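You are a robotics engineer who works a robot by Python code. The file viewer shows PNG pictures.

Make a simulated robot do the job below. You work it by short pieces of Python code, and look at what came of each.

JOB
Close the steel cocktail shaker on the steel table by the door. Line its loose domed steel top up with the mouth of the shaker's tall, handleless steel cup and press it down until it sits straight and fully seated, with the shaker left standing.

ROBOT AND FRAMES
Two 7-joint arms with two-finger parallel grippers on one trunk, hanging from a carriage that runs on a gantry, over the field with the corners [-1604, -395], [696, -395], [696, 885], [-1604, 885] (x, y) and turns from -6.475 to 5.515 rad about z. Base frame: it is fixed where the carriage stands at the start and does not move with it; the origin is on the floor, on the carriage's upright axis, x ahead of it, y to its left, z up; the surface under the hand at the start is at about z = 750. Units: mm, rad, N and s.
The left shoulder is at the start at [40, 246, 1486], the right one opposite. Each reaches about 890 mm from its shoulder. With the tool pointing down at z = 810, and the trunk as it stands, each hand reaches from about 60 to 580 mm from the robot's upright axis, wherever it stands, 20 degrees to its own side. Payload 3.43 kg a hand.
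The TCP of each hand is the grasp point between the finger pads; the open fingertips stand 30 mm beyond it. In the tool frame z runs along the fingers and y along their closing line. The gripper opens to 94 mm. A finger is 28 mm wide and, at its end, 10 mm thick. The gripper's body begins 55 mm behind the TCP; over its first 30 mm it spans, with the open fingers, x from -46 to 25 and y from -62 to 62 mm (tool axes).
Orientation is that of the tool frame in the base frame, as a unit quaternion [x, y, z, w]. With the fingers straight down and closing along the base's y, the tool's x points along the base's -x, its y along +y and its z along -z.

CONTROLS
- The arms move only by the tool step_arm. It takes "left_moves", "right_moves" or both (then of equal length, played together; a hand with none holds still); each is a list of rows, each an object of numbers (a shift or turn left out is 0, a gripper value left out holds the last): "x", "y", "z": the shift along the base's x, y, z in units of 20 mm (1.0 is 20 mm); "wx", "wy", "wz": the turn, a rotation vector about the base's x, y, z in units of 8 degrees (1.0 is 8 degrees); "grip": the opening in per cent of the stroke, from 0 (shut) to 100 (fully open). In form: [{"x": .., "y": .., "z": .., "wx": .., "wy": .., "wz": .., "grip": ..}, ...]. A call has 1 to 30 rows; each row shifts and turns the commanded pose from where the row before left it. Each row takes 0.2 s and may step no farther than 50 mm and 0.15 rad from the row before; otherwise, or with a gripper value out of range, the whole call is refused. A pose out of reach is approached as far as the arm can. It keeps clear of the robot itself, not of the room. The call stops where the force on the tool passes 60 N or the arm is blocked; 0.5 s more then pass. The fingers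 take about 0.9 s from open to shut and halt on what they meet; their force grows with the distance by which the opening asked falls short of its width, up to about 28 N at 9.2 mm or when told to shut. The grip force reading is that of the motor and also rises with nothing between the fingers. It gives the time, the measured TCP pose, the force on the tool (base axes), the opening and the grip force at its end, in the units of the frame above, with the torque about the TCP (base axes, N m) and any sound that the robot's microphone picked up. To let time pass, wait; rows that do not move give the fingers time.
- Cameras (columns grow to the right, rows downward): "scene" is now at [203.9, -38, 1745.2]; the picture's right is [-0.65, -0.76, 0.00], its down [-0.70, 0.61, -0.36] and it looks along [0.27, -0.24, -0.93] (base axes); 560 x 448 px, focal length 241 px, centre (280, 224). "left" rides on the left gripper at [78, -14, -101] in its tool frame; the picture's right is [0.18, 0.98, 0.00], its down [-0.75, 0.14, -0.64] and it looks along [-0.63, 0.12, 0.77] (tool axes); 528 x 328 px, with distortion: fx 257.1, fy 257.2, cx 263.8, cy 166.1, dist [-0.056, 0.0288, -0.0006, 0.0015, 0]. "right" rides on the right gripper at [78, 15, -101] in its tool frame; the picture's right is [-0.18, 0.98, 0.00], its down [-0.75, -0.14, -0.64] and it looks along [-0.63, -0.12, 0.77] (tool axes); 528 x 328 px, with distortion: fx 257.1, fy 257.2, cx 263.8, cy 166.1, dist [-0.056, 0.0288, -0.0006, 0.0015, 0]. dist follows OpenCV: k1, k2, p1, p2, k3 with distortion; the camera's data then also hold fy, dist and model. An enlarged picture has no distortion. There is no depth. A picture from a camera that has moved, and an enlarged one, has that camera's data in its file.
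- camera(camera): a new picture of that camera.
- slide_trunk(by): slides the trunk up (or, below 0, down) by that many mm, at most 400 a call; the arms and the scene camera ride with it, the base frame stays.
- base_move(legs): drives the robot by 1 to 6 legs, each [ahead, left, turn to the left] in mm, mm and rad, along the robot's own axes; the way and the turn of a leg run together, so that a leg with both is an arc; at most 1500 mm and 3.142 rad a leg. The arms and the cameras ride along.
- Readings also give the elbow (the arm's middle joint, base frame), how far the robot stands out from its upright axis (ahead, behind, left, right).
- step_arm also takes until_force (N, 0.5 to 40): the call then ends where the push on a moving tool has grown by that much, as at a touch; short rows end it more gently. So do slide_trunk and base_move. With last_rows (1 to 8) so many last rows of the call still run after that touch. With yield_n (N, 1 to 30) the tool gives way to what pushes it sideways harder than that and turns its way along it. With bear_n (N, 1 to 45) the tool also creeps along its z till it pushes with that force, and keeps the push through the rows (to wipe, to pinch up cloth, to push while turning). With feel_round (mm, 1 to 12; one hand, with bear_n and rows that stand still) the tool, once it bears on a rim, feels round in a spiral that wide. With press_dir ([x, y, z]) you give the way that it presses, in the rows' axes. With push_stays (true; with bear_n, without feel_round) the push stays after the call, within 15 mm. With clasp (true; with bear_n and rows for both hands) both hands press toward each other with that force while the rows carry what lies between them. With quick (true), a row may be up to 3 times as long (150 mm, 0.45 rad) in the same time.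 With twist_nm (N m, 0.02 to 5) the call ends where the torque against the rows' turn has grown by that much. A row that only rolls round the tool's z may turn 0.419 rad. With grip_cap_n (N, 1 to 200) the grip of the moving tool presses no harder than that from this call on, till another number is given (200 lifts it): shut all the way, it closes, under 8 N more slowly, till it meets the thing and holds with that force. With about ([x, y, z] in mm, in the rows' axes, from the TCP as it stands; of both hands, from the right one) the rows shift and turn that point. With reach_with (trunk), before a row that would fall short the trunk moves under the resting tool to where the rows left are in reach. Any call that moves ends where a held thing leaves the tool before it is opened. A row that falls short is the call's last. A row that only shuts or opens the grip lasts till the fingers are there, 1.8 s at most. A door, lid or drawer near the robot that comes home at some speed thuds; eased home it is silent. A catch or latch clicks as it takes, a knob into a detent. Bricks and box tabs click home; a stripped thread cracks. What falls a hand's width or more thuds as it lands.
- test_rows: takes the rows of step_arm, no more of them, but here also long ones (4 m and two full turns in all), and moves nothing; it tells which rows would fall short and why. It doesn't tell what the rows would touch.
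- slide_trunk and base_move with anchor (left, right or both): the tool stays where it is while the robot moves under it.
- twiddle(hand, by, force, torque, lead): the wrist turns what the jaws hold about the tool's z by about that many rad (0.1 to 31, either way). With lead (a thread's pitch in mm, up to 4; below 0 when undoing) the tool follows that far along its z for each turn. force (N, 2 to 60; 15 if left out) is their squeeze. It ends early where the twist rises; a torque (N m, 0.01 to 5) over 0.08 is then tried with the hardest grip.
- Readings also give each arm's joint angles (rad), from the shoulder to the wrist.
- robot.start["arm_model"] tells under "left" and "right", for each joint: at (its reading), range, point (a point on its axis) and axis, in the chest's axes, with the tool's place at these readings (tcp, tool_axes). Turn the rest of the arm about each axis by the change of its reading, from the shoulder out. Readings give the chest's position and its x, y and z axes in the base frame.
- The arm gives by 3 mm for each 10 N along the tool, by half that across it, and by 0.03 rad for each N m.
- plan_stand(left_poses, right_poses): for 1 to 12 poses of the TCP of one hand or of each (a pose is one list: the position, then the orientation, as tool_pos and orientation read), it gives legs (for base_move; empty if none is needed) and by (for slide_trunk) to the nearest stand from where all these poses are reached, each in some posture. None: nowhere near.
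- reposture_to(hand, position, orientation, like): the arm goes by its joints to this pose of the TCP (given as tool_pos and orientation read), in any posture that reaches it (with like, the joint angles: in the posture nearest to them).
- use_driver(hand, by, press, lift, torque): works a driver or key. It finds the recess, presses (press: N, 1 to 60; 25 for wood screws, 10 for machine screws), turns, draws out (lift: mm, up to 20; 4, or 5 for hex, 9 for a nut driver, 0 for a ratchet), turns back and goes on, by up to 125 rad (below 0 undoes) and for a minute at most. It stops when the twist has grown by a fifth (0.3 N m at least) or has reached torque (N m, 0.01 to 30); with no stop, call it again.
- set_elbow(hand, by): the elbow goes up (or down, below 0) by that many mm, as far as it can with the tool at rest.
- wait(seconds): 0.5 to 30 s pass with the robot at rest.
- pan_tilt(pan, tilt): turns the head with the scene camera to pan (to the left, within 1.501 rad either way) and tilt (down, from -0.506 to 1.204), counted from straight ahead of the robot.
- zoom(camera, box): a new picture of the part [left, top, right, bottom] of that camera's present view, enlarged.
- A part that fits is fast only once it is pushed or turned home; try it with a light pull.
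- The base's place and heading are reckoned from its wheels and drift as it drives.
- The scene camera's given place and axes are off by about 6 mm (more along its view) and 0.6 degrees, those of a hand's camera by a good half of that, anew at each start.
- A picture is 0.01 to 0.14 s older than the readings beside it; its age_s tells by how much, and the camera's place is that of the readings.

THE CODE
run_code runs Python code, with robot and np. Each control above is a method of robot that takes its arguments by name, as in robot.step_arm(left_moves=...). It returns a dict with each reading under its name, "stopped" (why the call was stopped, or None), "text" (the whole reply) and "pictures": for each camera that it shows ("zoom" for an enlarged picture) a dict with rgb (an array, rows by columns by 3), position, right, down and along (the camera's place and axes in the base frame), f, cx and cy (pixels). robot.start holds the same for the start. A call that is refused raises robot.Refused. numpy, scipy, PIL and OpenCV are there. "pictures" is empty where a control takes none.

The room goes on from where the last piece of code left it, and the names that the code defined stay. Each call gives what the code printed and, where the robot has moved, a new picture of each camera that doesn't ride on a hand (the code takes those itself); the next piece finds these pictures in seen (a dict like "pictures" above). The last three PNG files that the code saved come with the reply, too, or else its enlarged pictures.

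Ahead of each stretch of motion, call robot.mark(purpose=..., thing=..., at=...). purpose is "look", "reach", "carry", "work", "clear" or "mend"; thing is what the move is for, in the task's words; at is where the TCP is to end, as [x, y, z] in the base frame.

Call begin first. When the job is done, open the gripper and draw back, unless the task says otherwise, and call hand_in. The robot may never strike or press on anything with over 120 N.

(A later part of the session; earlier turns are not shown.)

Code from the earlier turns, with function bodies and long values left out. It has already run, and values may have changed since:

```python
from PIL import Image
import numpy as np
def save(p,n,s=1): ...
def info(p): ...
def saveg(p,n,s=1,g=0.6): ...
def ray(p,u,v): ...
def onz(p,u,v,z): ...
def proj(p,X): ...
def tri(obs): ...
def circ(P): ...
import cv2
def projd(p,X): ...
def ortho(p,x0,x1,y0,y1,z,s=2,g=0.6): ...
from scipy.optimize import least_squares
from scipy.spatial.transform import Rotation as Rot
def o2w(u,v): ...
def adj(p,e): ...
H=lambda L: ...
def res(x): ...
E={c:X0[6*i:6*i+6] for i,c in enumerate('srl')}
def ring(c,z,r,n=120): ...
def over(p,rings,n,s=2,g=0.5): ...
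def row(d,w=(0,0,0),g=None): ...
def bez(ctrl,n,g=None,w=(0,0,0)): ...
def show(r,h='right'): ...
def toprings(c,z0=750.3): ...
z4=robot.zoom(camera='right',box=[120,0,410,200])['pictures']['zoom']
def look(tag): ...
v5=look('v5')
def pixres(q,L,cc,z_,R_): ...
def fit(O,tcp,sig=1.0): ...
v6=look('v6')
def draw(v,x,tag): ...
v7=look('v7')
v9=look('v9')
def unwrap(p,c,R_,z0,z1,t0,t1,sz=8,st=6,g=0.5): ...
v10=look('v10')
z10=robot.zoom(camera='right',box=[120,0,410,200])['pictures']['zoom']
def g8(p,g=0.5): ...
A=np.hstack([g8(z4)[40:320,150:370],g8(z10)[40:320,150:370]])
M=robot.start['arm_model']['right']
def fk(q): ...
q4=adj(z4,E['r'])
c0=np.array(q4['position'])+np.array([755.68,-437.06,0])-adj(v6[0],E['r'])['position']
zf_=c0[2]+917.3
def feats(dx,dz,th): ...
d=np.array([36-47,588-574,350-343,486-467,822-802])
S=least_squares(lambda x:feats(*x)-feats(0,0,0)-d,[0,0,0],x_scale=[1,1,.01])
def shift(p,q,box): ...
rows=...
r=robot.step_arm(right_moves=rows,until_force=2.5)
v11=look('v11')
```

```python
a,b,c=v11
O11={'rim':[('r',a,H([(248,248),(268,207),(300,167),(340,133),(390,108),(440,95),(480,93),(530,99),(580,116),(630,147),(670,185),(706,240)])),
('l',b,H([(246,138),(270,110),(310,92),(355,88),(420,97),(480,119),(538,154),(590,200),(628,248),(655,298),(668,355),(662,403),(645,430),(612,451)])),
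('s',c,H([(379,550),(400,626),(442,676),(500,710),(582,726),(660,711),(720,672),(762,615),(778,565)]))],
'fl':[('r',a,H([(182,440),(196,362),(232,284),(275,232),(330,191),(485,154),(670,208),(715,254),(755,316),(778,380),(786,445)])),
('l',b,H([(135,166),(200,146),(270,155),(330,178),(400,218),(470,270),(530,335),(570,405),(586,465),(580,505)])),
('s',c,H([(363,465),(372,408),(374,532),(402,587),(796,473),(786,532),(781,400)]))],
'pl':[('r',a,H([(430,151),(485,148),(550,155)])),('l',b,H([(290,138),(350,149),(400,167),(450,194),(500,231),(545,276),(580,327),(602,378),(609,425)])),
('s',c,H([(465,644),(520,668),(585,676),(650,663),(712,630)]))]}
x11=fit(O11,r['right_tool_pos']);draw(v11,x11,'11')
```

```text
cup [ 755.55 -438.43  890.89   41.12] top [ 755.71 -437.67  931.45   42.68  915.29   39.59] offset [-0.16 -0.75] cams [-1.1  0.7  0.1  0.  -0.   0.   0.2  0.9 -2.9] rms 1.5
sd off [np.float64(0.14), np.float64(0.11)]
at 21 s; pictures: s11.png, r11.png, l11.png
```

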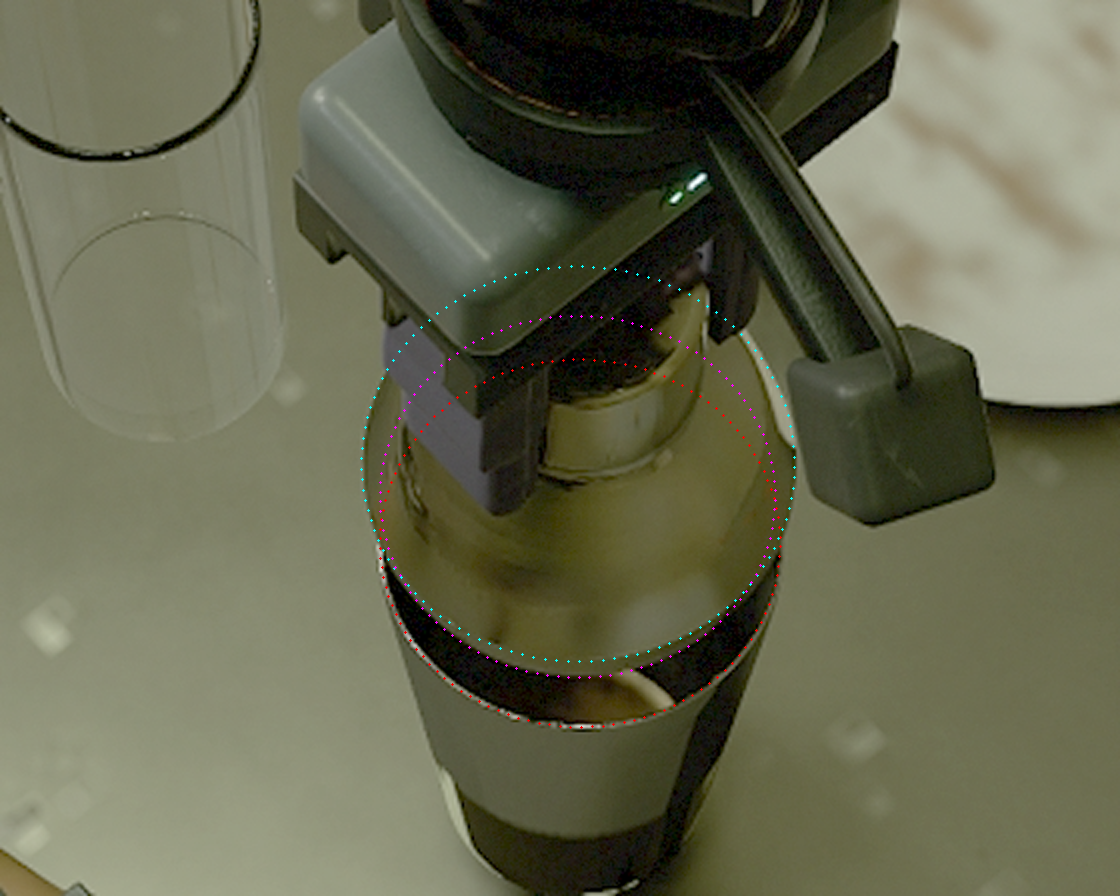

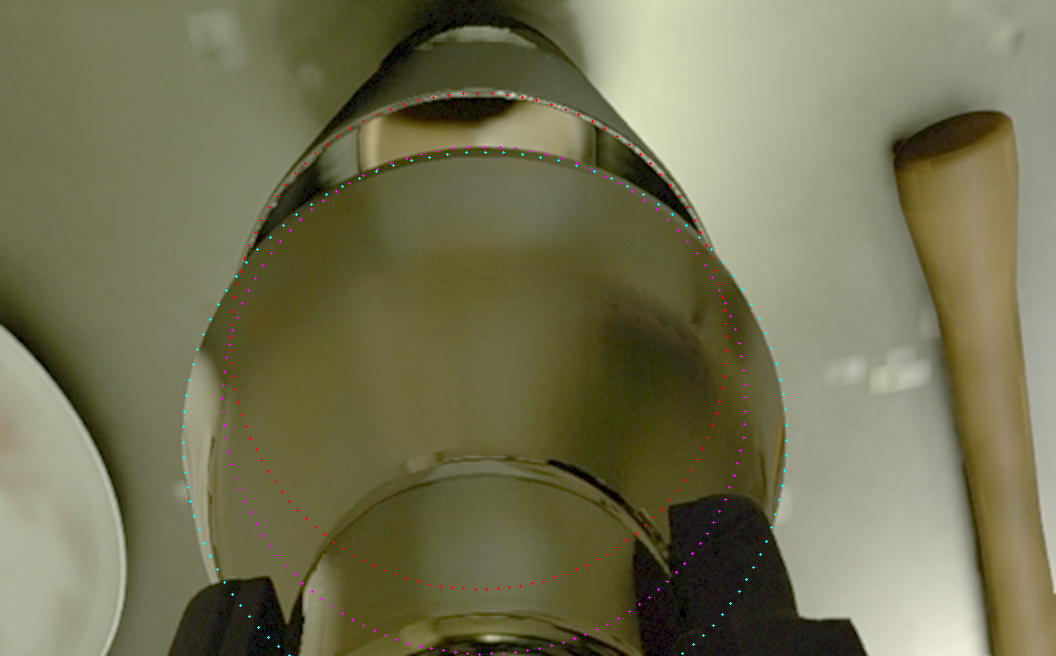

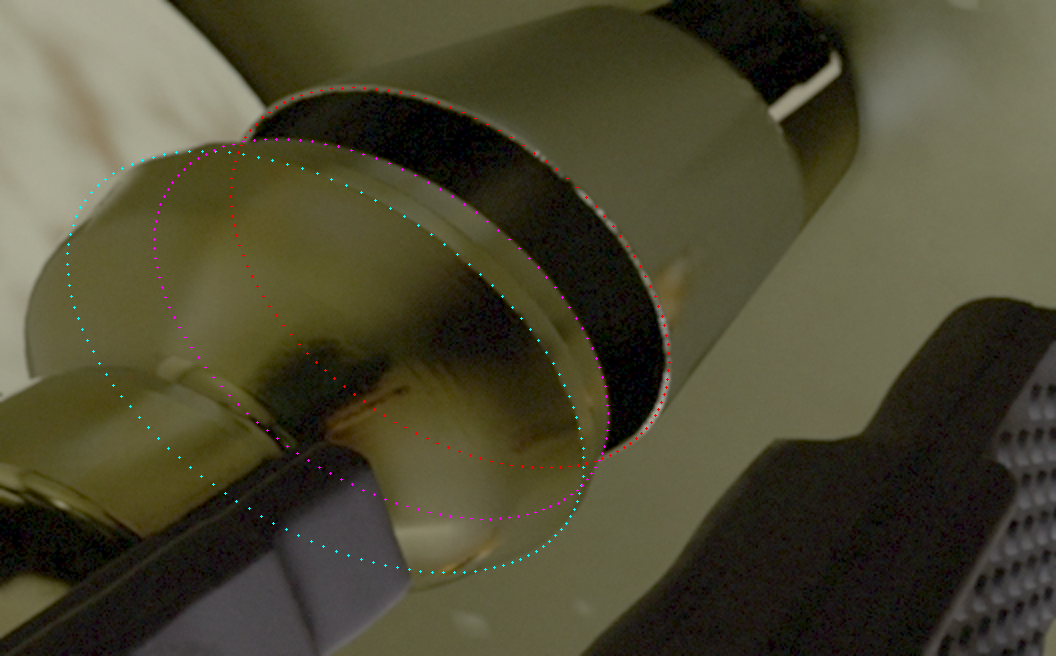

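```python
robot.mark(purpose='work',thing='domed steel top',at=[757,-439.3,966])
rows=[row([-0.1,-0.2,-4],[-0.001,0,0]),row([-0.1,-0.2,-5],[-0.001,0,0]),row([-0.1,-0.1,-5],[-0.001,0,0]),row([0,0,-5]),row([0,0,-4])]+[row([0,0,-2.5])]*6
r=robot.step_arm(right_moves=rows,until_force=6);show(r);print(r['text'][-300:])
v12=look('v12')
if r['right_tool_pos'][2]<969.5:
    r=robot.step_arm(right_moves=[row([-0.7,0.05,-2])]*4+[row([0,0,0])]*2);show(r);print(r['text'][-200:])
    v13=look('v13')
```

```text
{'stopped': "stopped in row 11 (right hand): the force on the tool changed by as much as was asked; the commanded pose now lies on the row's line, as far along as the tool got", 'time': 24.0, 'right_tool_pos': [756.6, -439.4, 967.9], 'right_orientation': [-0.002, 1.0, 0.002, 0.011], 'right_force': [0.9, -0.1, 0.5], 'right_wrist_torque': [0.03, 0.01, -0.02], 'right_gripper_width': 44.2, 'right_gripper_force': 26.9, 'right_joint angles': [0.988, 0.747, -1.459, 1.386, -1.169, -0.361, 2.108], 'right_elbow': [544.9, -604.1, 1339.7], "right joints allow a turn about the tool's z of": [1.047, -5.585], 'robot x, y, heading': [277.0, -152.7, 0.002], 'stands out': [547.0, 94.0, 310.0, 527.0], 'chest position': [276.7, -152.6, 1485.6]}
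 position: [276.7, -152.6, 1485.6]
chest axes: [[1.0, 0.0015, 0.0], [-0.0015, 1.0, 0.0], [0.0, 0.0, 1.0]]
head pan, tilt: [-0.714, 1.201]
stopped in row 11 (right hand): the force on the tool changed by as much as was asked; the commanded pose now lies on the row's line, as far along as the tool got
{'stopped': None, 'time': 25.3, 'right_tool_pos': [757.4, -439.2, 967.7], 'right_orientation': [-0.002, 1.0, 0.001, 0.01], 'right_force': [-2.5, -1.4, 19.2], 'right_mean force': [-2.57, -1.11, 19.75], 'right_wrist_torque': [-0.08, 0.19, 0.01], 'right_gripper_width': 44.2, 'right_gripper_force': 26.4, 'right_joint angles': [0.988, 0.742, -1.457, 1.381, -1.173, -0.361, 2.108], 'right_elbow': [547.0, -607.0, 1340.2], "right joints allow a turn about the tool's z of": [1.047, -5.585], 'robot x, y, heading': [277.0, -152.7, 0.002], 'stands out': [548.0, 94.0, 309.0, 526.0], 'chest position': [276.3, -152.3, 1484.9]}
02]
stands out: [548.0, 94.0, 309.0, 526.0]
chest position: [276.3, -152.3, 1484.9]
chest axes: [[1.0, 0.0014, 0.0006], [-0.0014, 1.0, -0.0007], [-0.0006, 0.0007, 1.0]]
head pan, tilt: [-0.714, 1.201]
at 25 s; pictures: scene, v13r.png, v13l.png, v13s.png
```

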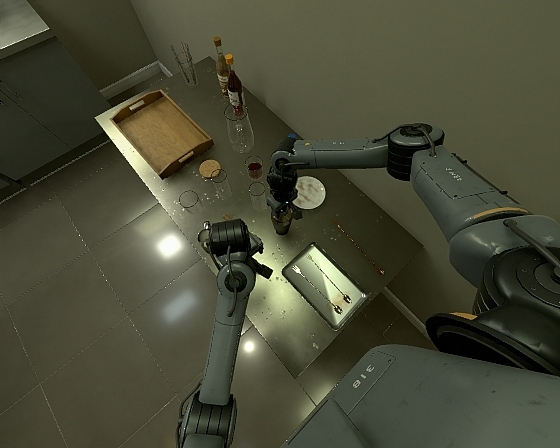

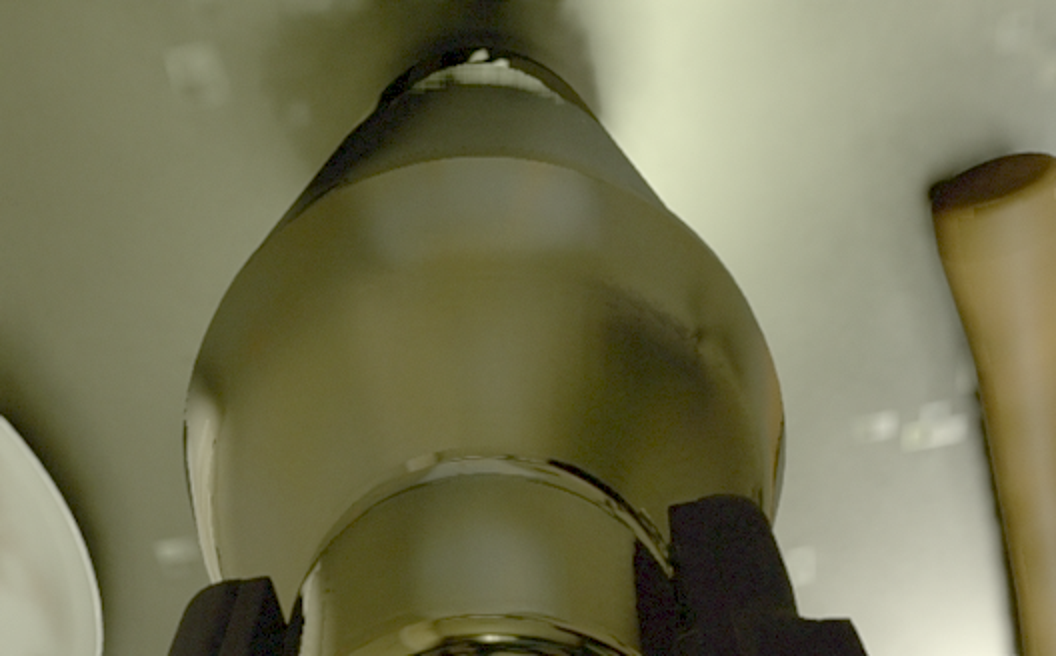

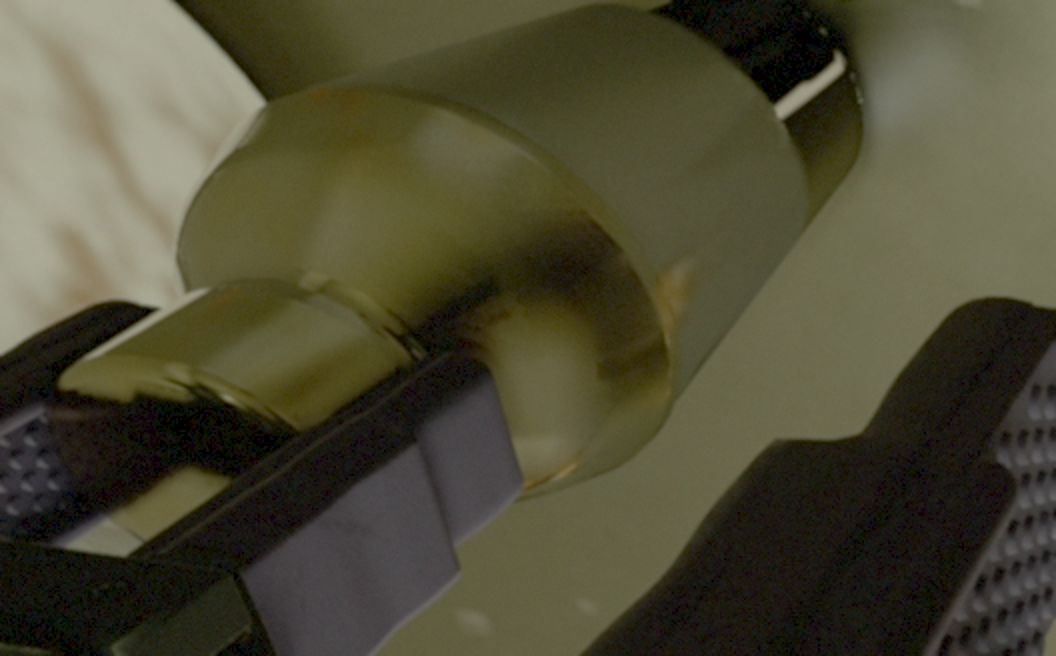

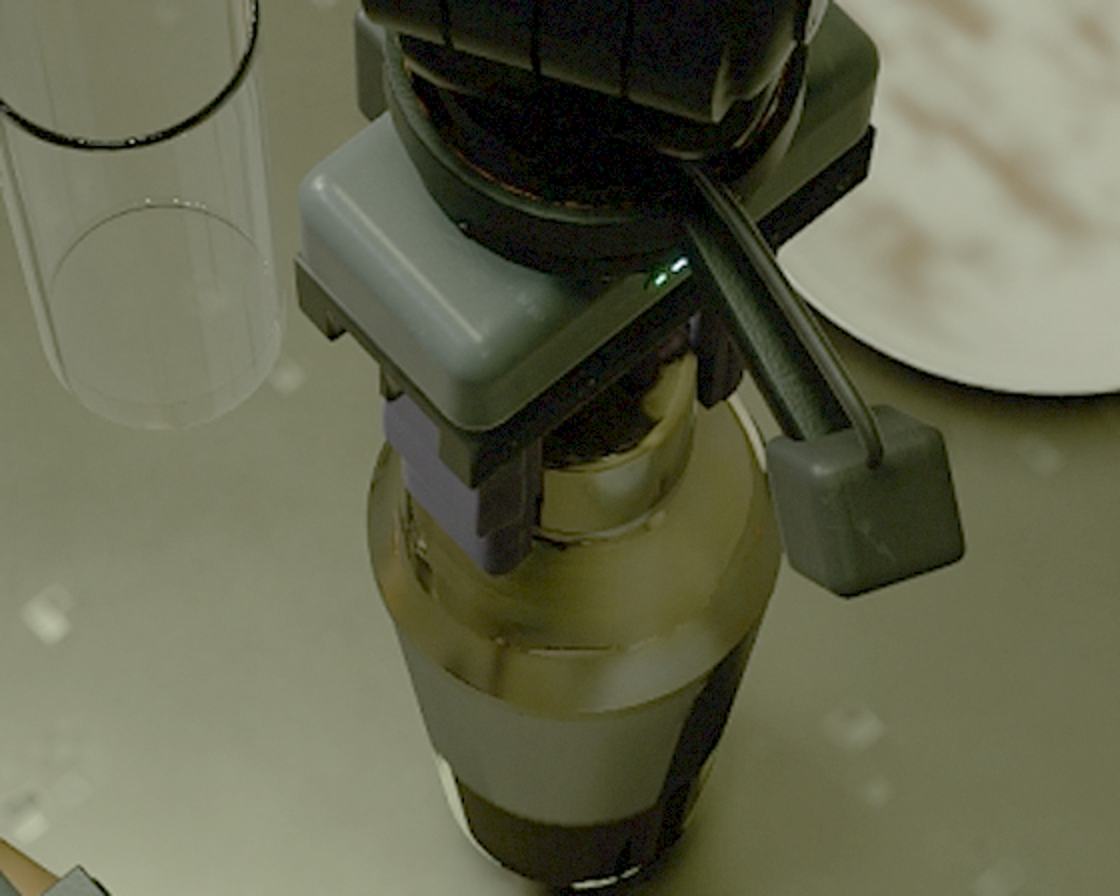

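```python
robot.mark(purpose='work',thing='domed steel top',at=[757,-439.3,966])
r=robot.step_arm(right_moves=[row([-0.95,-0.08,-1.95])]*5+[row([0,0,0])]*3);print(r['text'])
v14=look('v14')
```

```text
time: 27.0
left_tool_pos: [666.0, -214.1, 1096.8]
left_orientation: [-0.001, 1.0, -0.001, 0.001]
left_force: [-0.3, 0.4, -0.3]
left_mean force: [0.05, 0.12, 0.07]
left_wrist_torque: [0.0, 0.01, -0.01]
left_gripper_width: 93.9
left_gripper_force: 0.0
left_joint angles: [0.295, -0.106, -0.862, 1.703, 0.379, -2.004, 0.511]
left_elbow: [430.1, 32.2, 1170.1]
right_tool_pos: [757.1, -439.3, 965.0]
right_orientation: [0.001, 1.0, 0.001, 0.018]
right_force: [0.2, 0.9, 33.5]
right_mean force: [-0.65, 0.65, 32.8]
right_wrist_torque: [-0.15, 0.09, -0.04]
right_gripper_width: 44.2
right_gripper_force: 26.8
right_joint angles: [0.976, 0.75, -1.456, 1.395, -1.152, -0.375, 2.108]
right_elbow: [540.6, -605.3, 1340.2]
right joints allow a turn about the tool's z of: [1.047, -5.585]
trunk travel left (down, up): [-639.0, 142.0]
robot x, y, heading: [277.0, -152.7, 0.002]
stands out: [544.0, 94.0, 309.0, 529.0]
chest position: [277.4, -155.0, 1485.1]
chest axes: [[1.0, 0.0015, 0.0016], [-0.0015, 1.0, -0.001], [-0.0016, 0.001, 1.0]]
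head pan, tilt: [-0.714, 1.201]
at 27 s; pictures: scene, v14r.png, v14l.png, v14s.png
```

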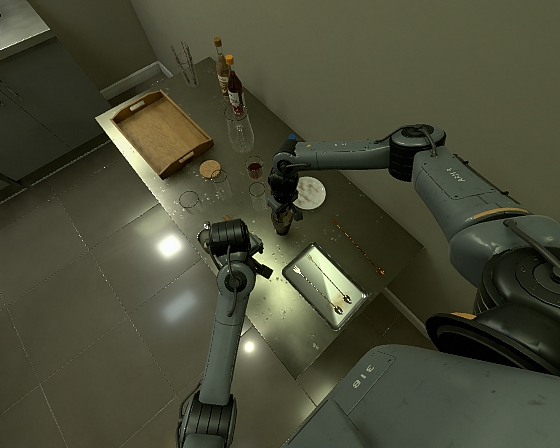

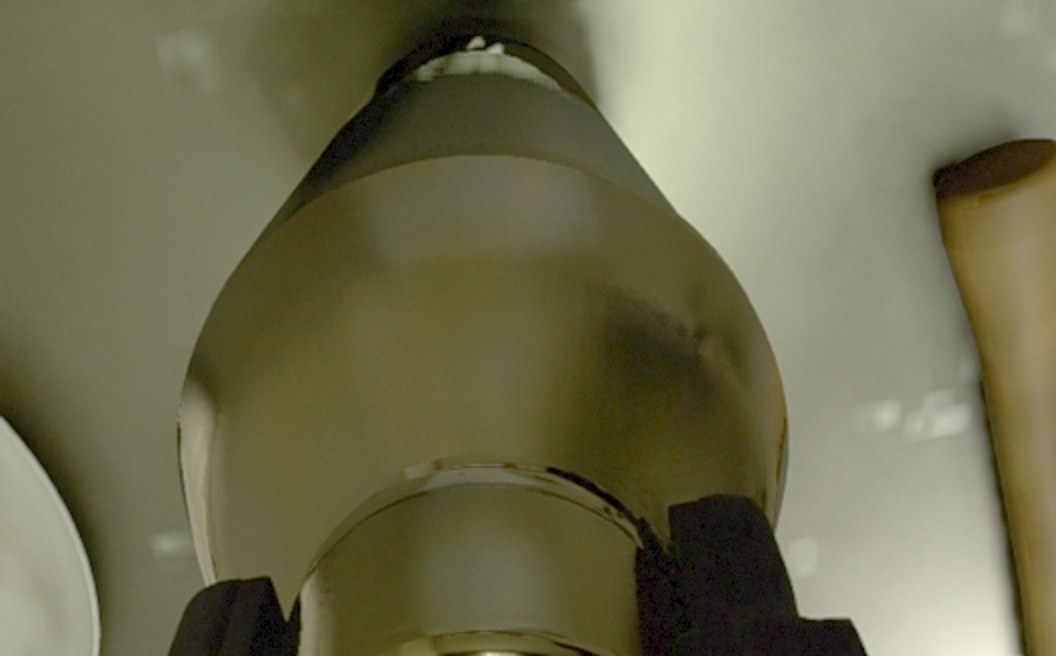

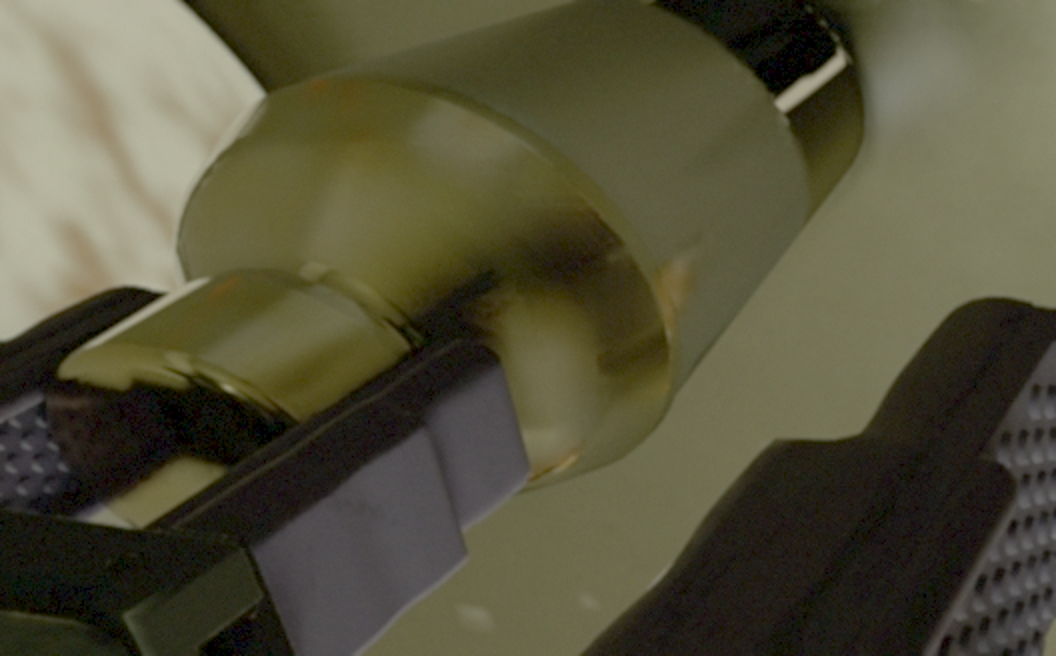

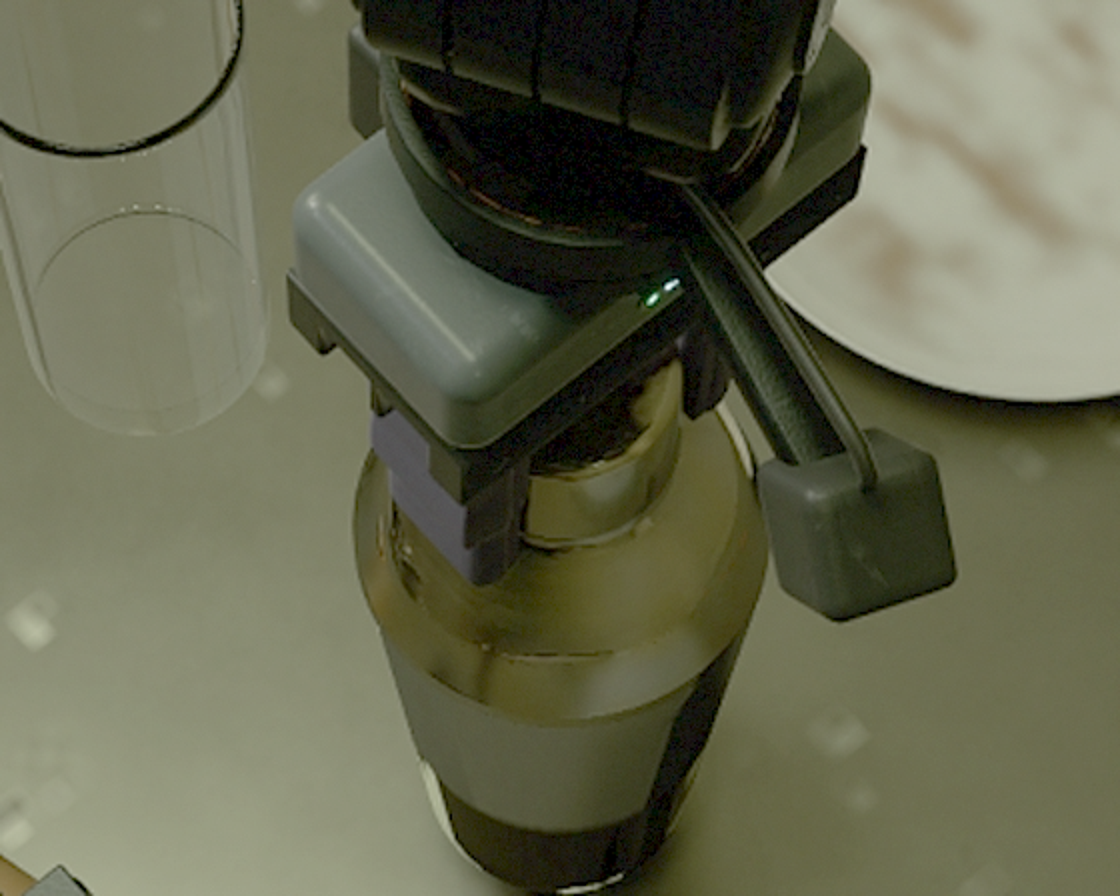

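```python
robot.mark(purpose='work',thing='domed steel top',at=[757,-439.3,964])
r=robot.step_arm(right_moves=[row([-0.55,0.03,-1.9])]*3+[row([0,0,0])]*2);print(r['text'])
v15=look('v15')
```

```text
time: 28.1
left_tool_pos: [666.4, -215.9, 1096.7]
left_orientation: [-0.001, 1.0, -0.001, 0.001]
left_force: [0.0, 0.2, -0.1]
left_mean force: [-0.54, 0.06, -0.23]
left_wrist_torque: [0.02, -0.01, -0.02]
left_gripper_width: 93.9
left_gripper_force: 0.1
left_joint angles: [0.295, -0.106, -0.862, 1.703, 0.379, -2.004, 0.511]
left_elbow: [430.1, 32.2, 1170.1]
right_tool_pos: [758.4, -438.7, 964.5]
right_orientation: [-0.001, 1.0, 0.0, 0.02]
right_force: [-0.6, 1.1, 43.7]
right_mean force: [-0.9, 0.89, 43.53]
right_wrist_torque: [-0.12, 0.1, 0.02]
right_gripper_width: 44.8
right_gripper_force: 26.7
right_joint angles: [0.97, 0.752, -1.454, 1.398, -1.147, -0.38, 2.107]
right_elbow: [542.5, -607.2, 1336.6]
right joints allow a turn about the tool's z of: [1.047, -5.585]
trunk travel left (down, up): [-639.0, 142.0]
robot x, y, heading: [277.0, -152.7, 0.002]
stands out: [543.0, 94.0, 309.0, 530.0]
chest position: [277.8, -155.3, 1485.2]
chest axes: [[1.0, 0.0015, 0.0022], [-0.0015, 1.0, -0.0013], [-0.0022, 0.0013, 1.0]]
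head pan, tilt: [-0.714, 1.201]
at 28 s; pictures: scene, v15r.png, v15l.png, v15s.png
```

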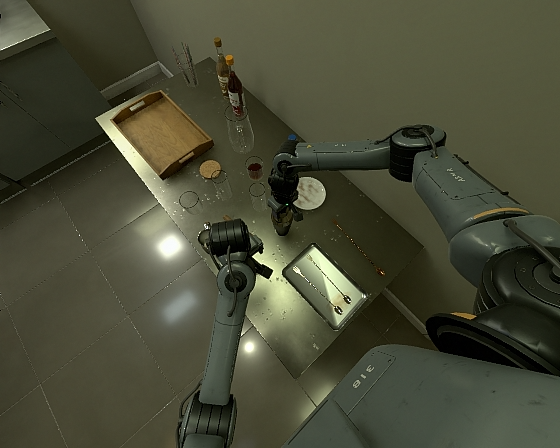

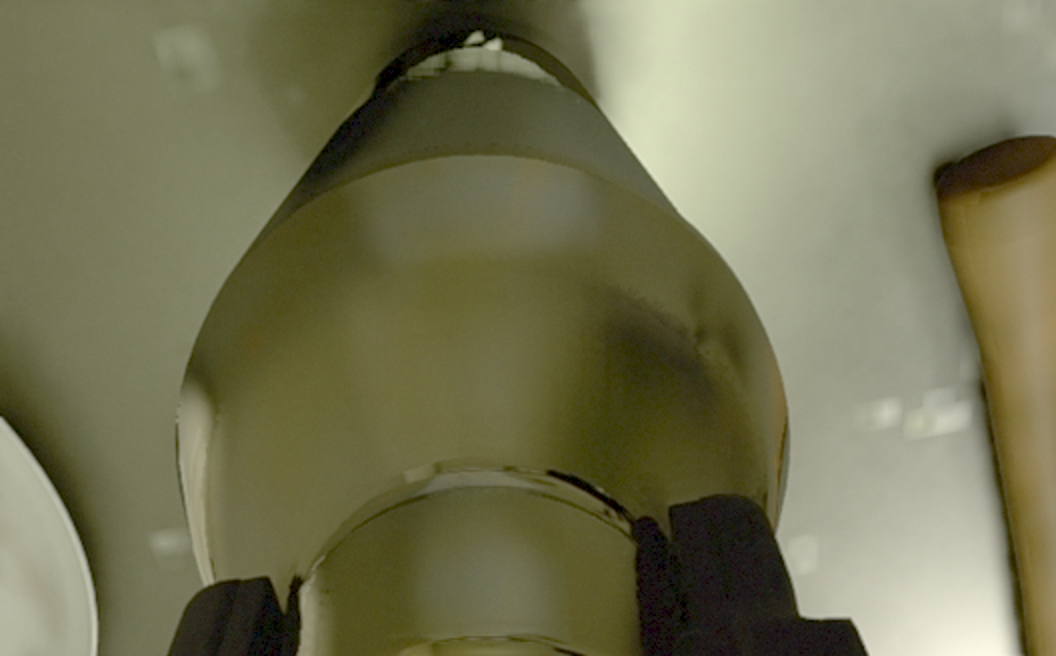

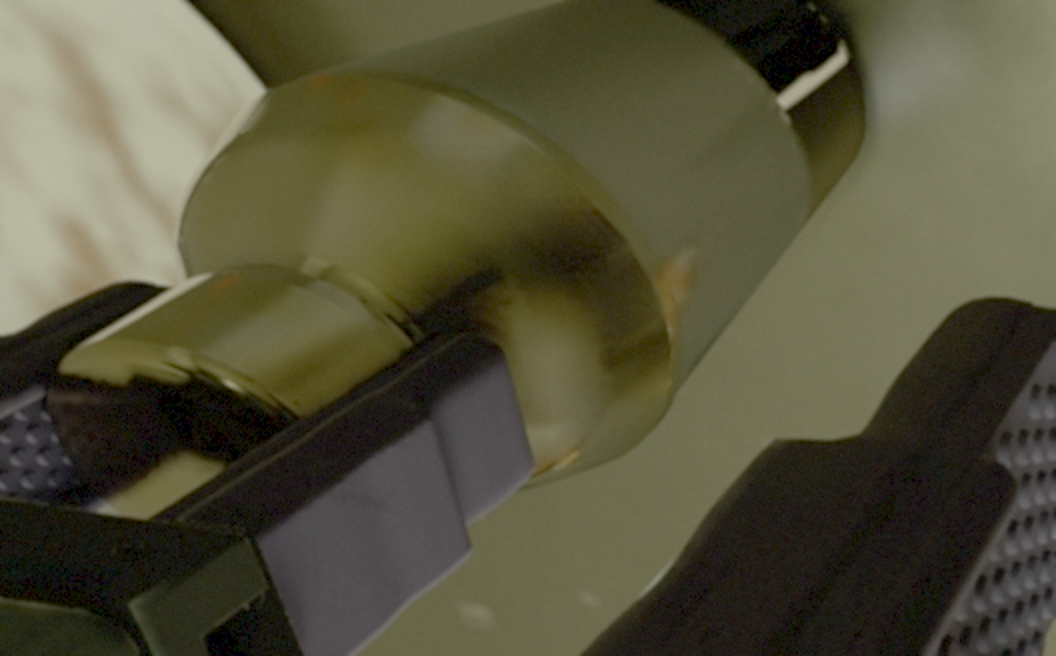

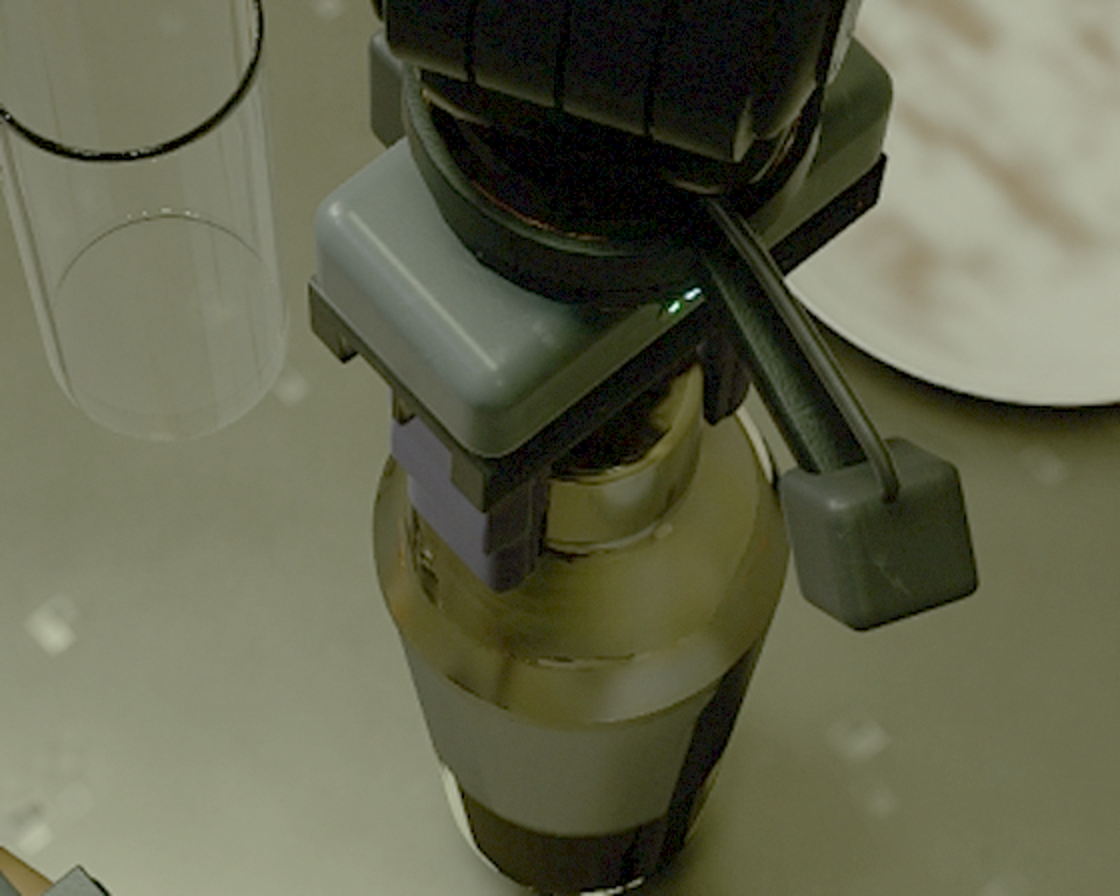

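```python
robot.mark(purpose='work',thing='domed steel top',at=[757.5,-439,965])
r=robot.step_arm(right_moves=[row([1.2,0,3],[0,-0.001,0])]*4);show(r)
v16=look('v16')
```

```text
{'stopped': None, 'time': 29.2, 'right_tool_pos': [758.0, -438.8, 964.6], 'right_orientation': [-0.001, 1.0, 0.001, 0.02], 'right_force': [0.8, 1.4, 15.1], 'right_wrist_torque': [-0.03, -0.14, -0.03], 'right_gripper_width': 44.7, 'right_gripper_force': 27.2, 'right_joint angles': [0.972, 0.756, -1.452, 1.398, -1.147, -0.38, 2.103], 'right_elbow': [542.5, -607.2, 1336.6], "right joints allow a turn about the tool's z of": [1.047, -5.585], 'robot x, y, heading': [277.0, -152.7, 0.002], 'stands out': [542.0, 94.0, 310.0, 530.0], 'chest position': [276.7, -153.0, 1485.8]}
at 29 s; pictures: scene, v16r.png, v16l.png, v16s.png
```

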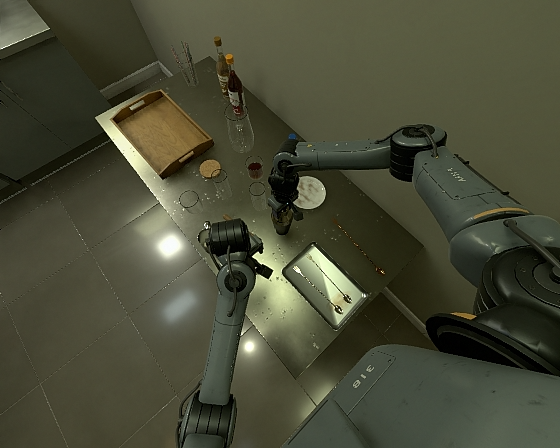

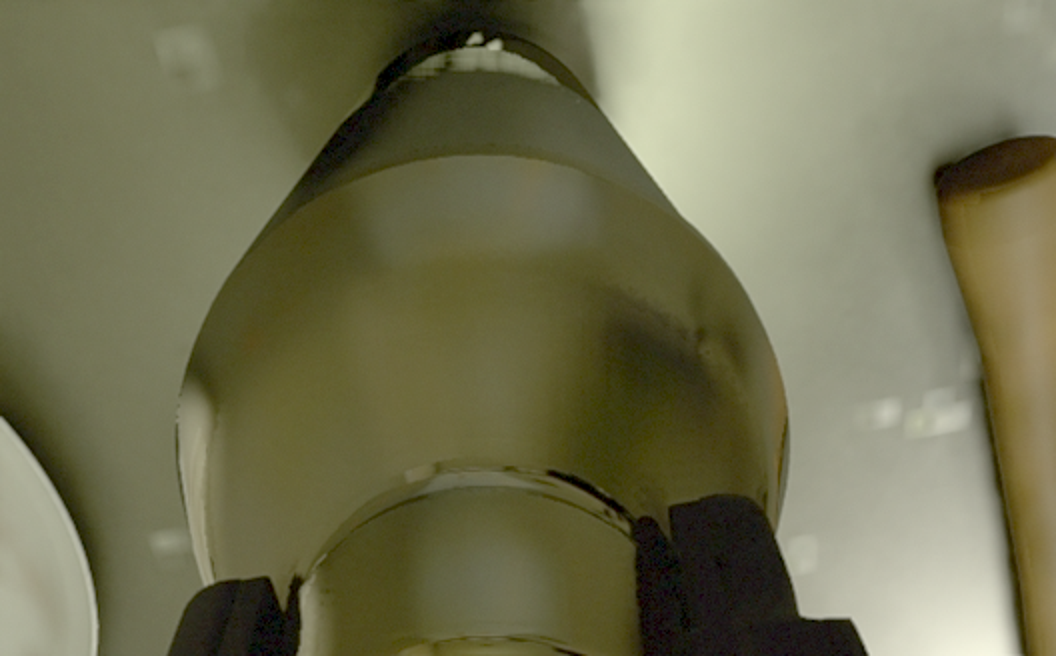

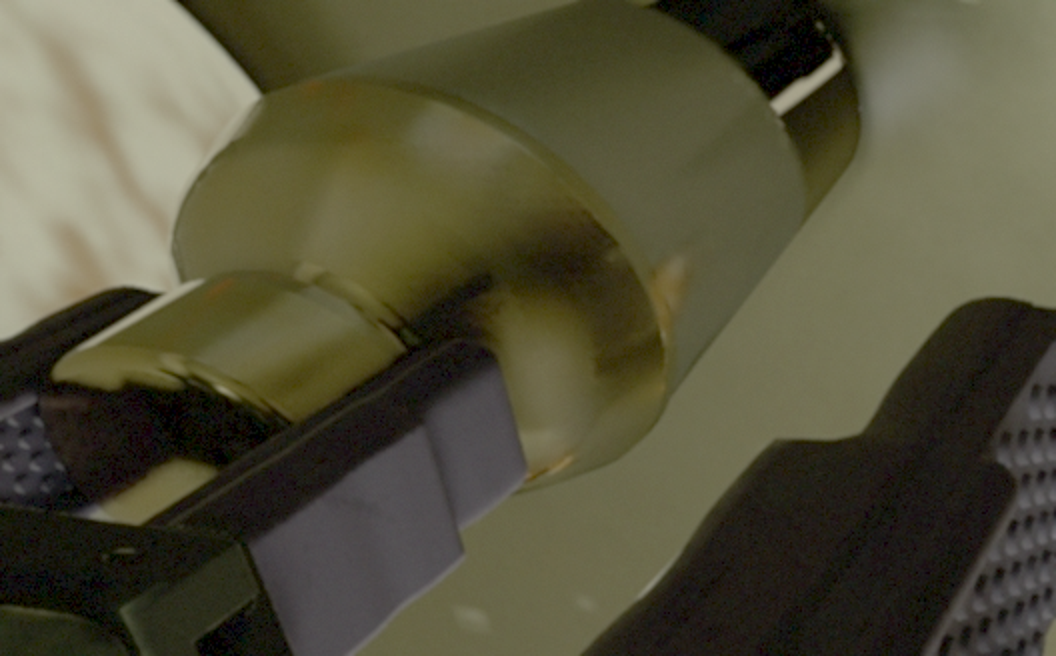

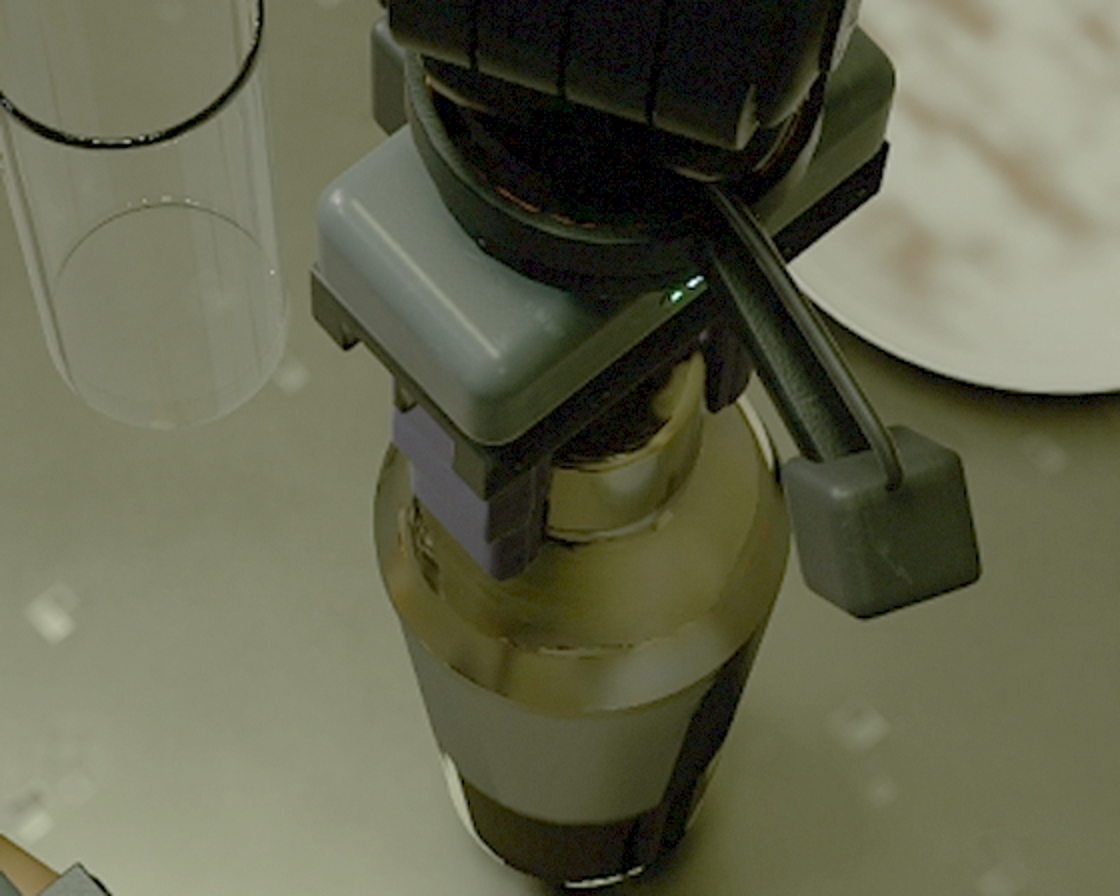

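```python
robot.mark(purpose='work',thing='domed steel top',at=[757.5,-439,968])
r=robot.step_arm(right_moves=[row([1.65,0.3,2.4],[0,-0.0037,0])]*3+[row([0,0,2.2])]*2+[row([0,0,0])]*3);print(r['text'])
v17=look('v17')
for nm,v in (('v12',v12),('v16',v16),('v17',v17)):
    print(nm,'table',shift(v6[1],v[1],(440,590,570,650)),'plate',shift(v6[1],v[1],(20,20,150,200)),'cupbot',shift(v6[1],v[1],(660,20,870,130)))
```

```text
time: 30.9
left_tool_pos: [663.8, -214.4, 1096.4]
left_orientation: [-0.001, 1.0, -0.001, 0.0]
left_force: [-0.3, -0.1, -0.3]
left_mean force: [-0.1, -0.02, 0.21]
left_wrist_torque: [0.01, 0.03, 0.0]
left_gripper_width: 93.9
left_gripper_force: 0.1
left_joint angles: [0.295, -0.106, -0.862, 1.705, 0.377, -2.005, 0.511]
left_elbow: [434.4, 31.9, 1172.8]
right_tool_pos: [758.4, -438.2, 967.9]
right_orientation: [-0.001, 1.0, -0.001, 0.02]
right_force: [-0.4, 0.1, -1.6]
right_mean force: [0.11, -0.16, -1.03]
right_wrist_torque: [0.02, -0.02, 0.02]
right_gripper_width: 44.9
right_gripper_force: 26.7
right_joint angles: [0.977, 0.752, -1.447, 1.398, -1.161, -0.382, 2.108]
right_elbow: [542.5, -606.1, 1336.4]
right joints allow a turn about the tool's z of: [1.047, -5.585]
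trunk travel left (down, up): [-639.0, 142.0]
robot x, y, heading: [277.0, -152.7, 0.002]
stands out: [544.0, 94.0, 310.0, 529.0]
chest position: [276.9, -151.7, 1485.7]
chest axes: [[1.0, 0.0015, -0.0001], [-0.0015, 1.0, 0.0], [0.0001, 0.0, 1.0]]
head pan, tilt: [-0.714, 1.201]
v12 table [-0.   -0.01] plate [-0.06 -0.23] cupbot [-2.49 -0.91]
v16 table [ 0.96 -2.9 ] plate [ 0.94 -3.81] cupbot [-1.44 -4.16]
v17 table [ 1.05 -0.51] plate [ 1.  -0.9] cupbot [-1.99 -1.22]
at 31 s; pictures: scene, v17r.png, v17l.png, v17s.png
```

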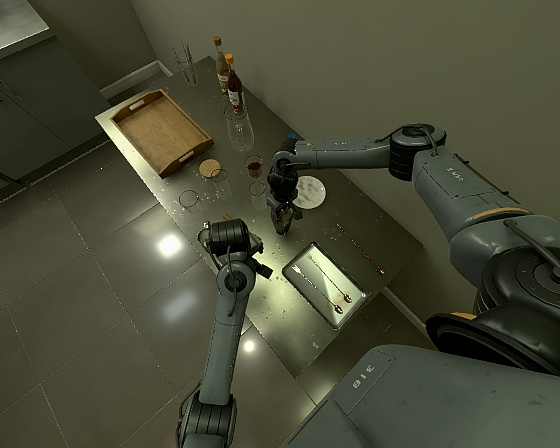

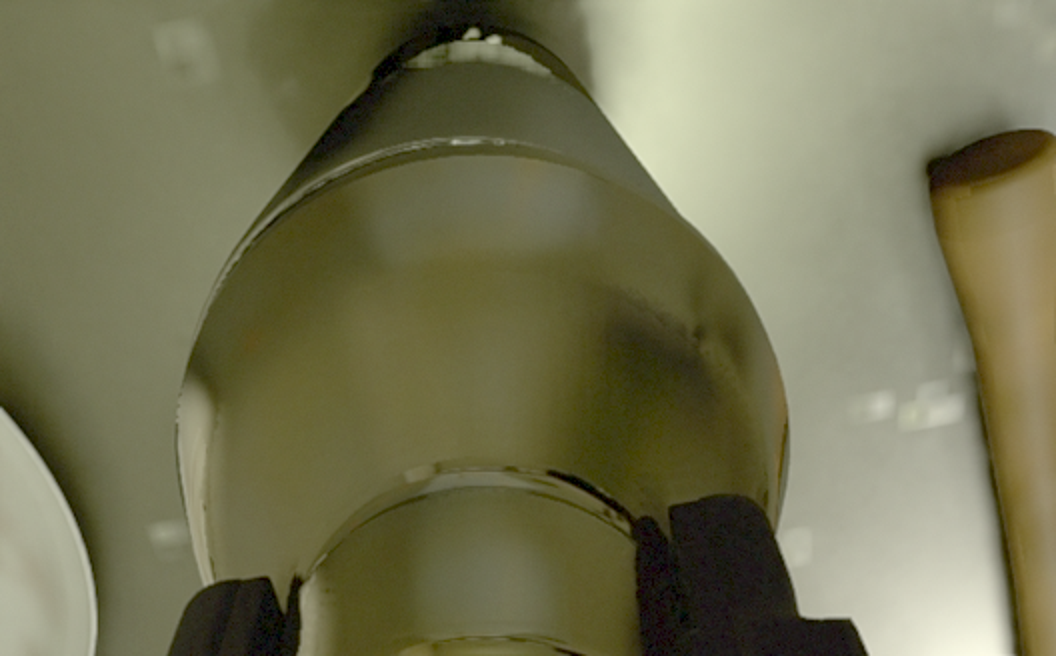

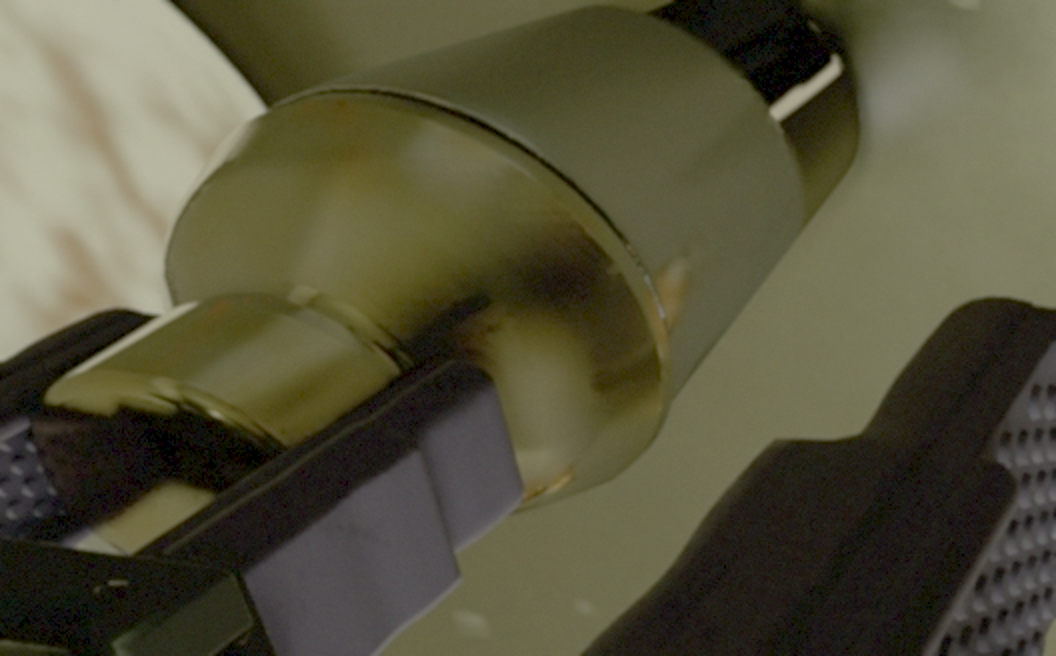

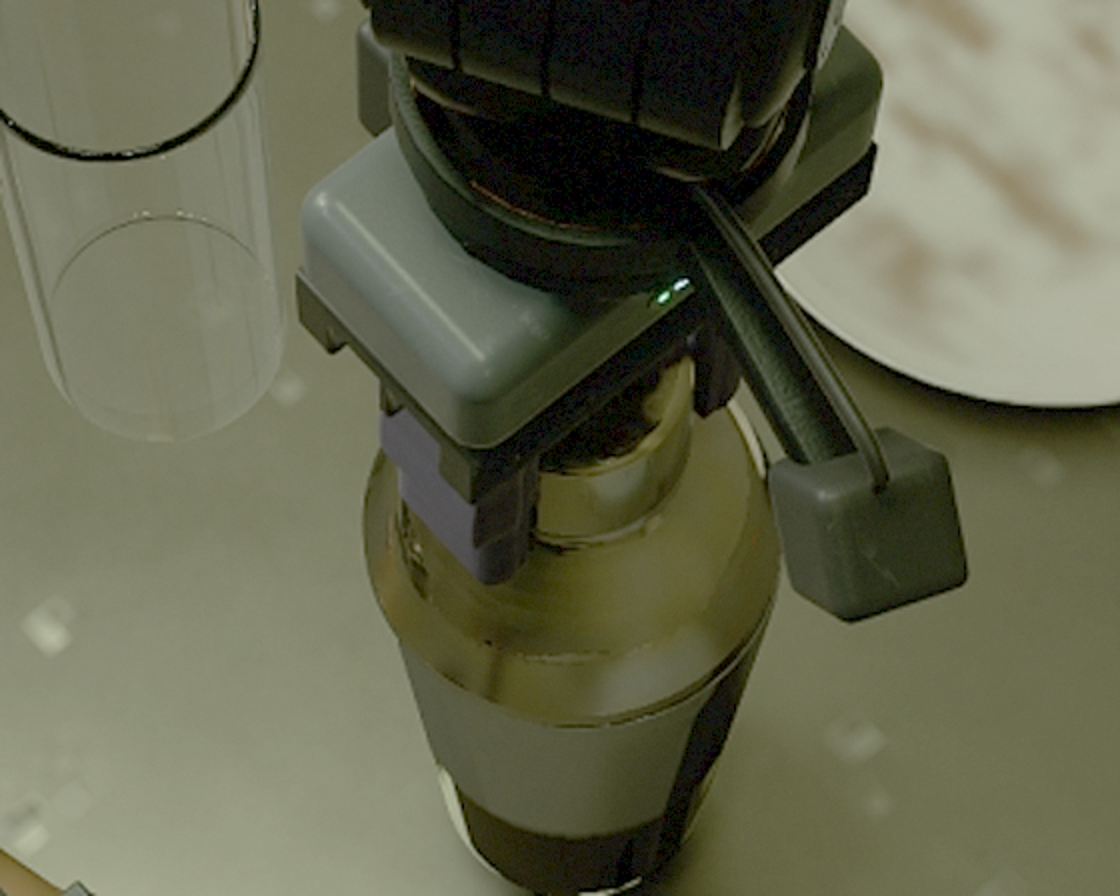

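```python
p=np.array(r['right_tool_pos'])
robot.mark(purpose='work',thing='domed steel top',at=[758,-438.7,1016])
r=robot.step_arm(right_moves=bez([p,p+[-0.4,-0.5,20],p+[-0.4,-0.5,48]],5));show(r)
v18=look('v18')
```

```text
{'stopped': None, 'time': 32.4, 'right_tool_pos': [757.5, -438.3, 1015.8], 'right_orientation': [-0.001, 1.0, 0.0, 0.02], 'right_force': [-0.3, -0.8, -1.2], 'right_wrist_torque': [0.03, -0.01, -0.04], 'right_gripper_width': 44.9, 'right_gripper_force': 27.2, 'right_joint angles': [1.028, 0.803, -1.4, 1.515, -1.279, -0.374, 2.192], 'right_elbow': [539.9, -618.1, 1356.3], "right joints allow a turn about the tool's z of": [0.873, -5.585], 'robot x, y, heading': [277.0, -152.7, 0.002], 'stands out': [547.0, 94.0, 310.0, 544.0], 'chest position': [276.8, -151.6, 1485.7]}
at 32 s; pictures: scene, v18r.png, v18l.png, v18s.png
```

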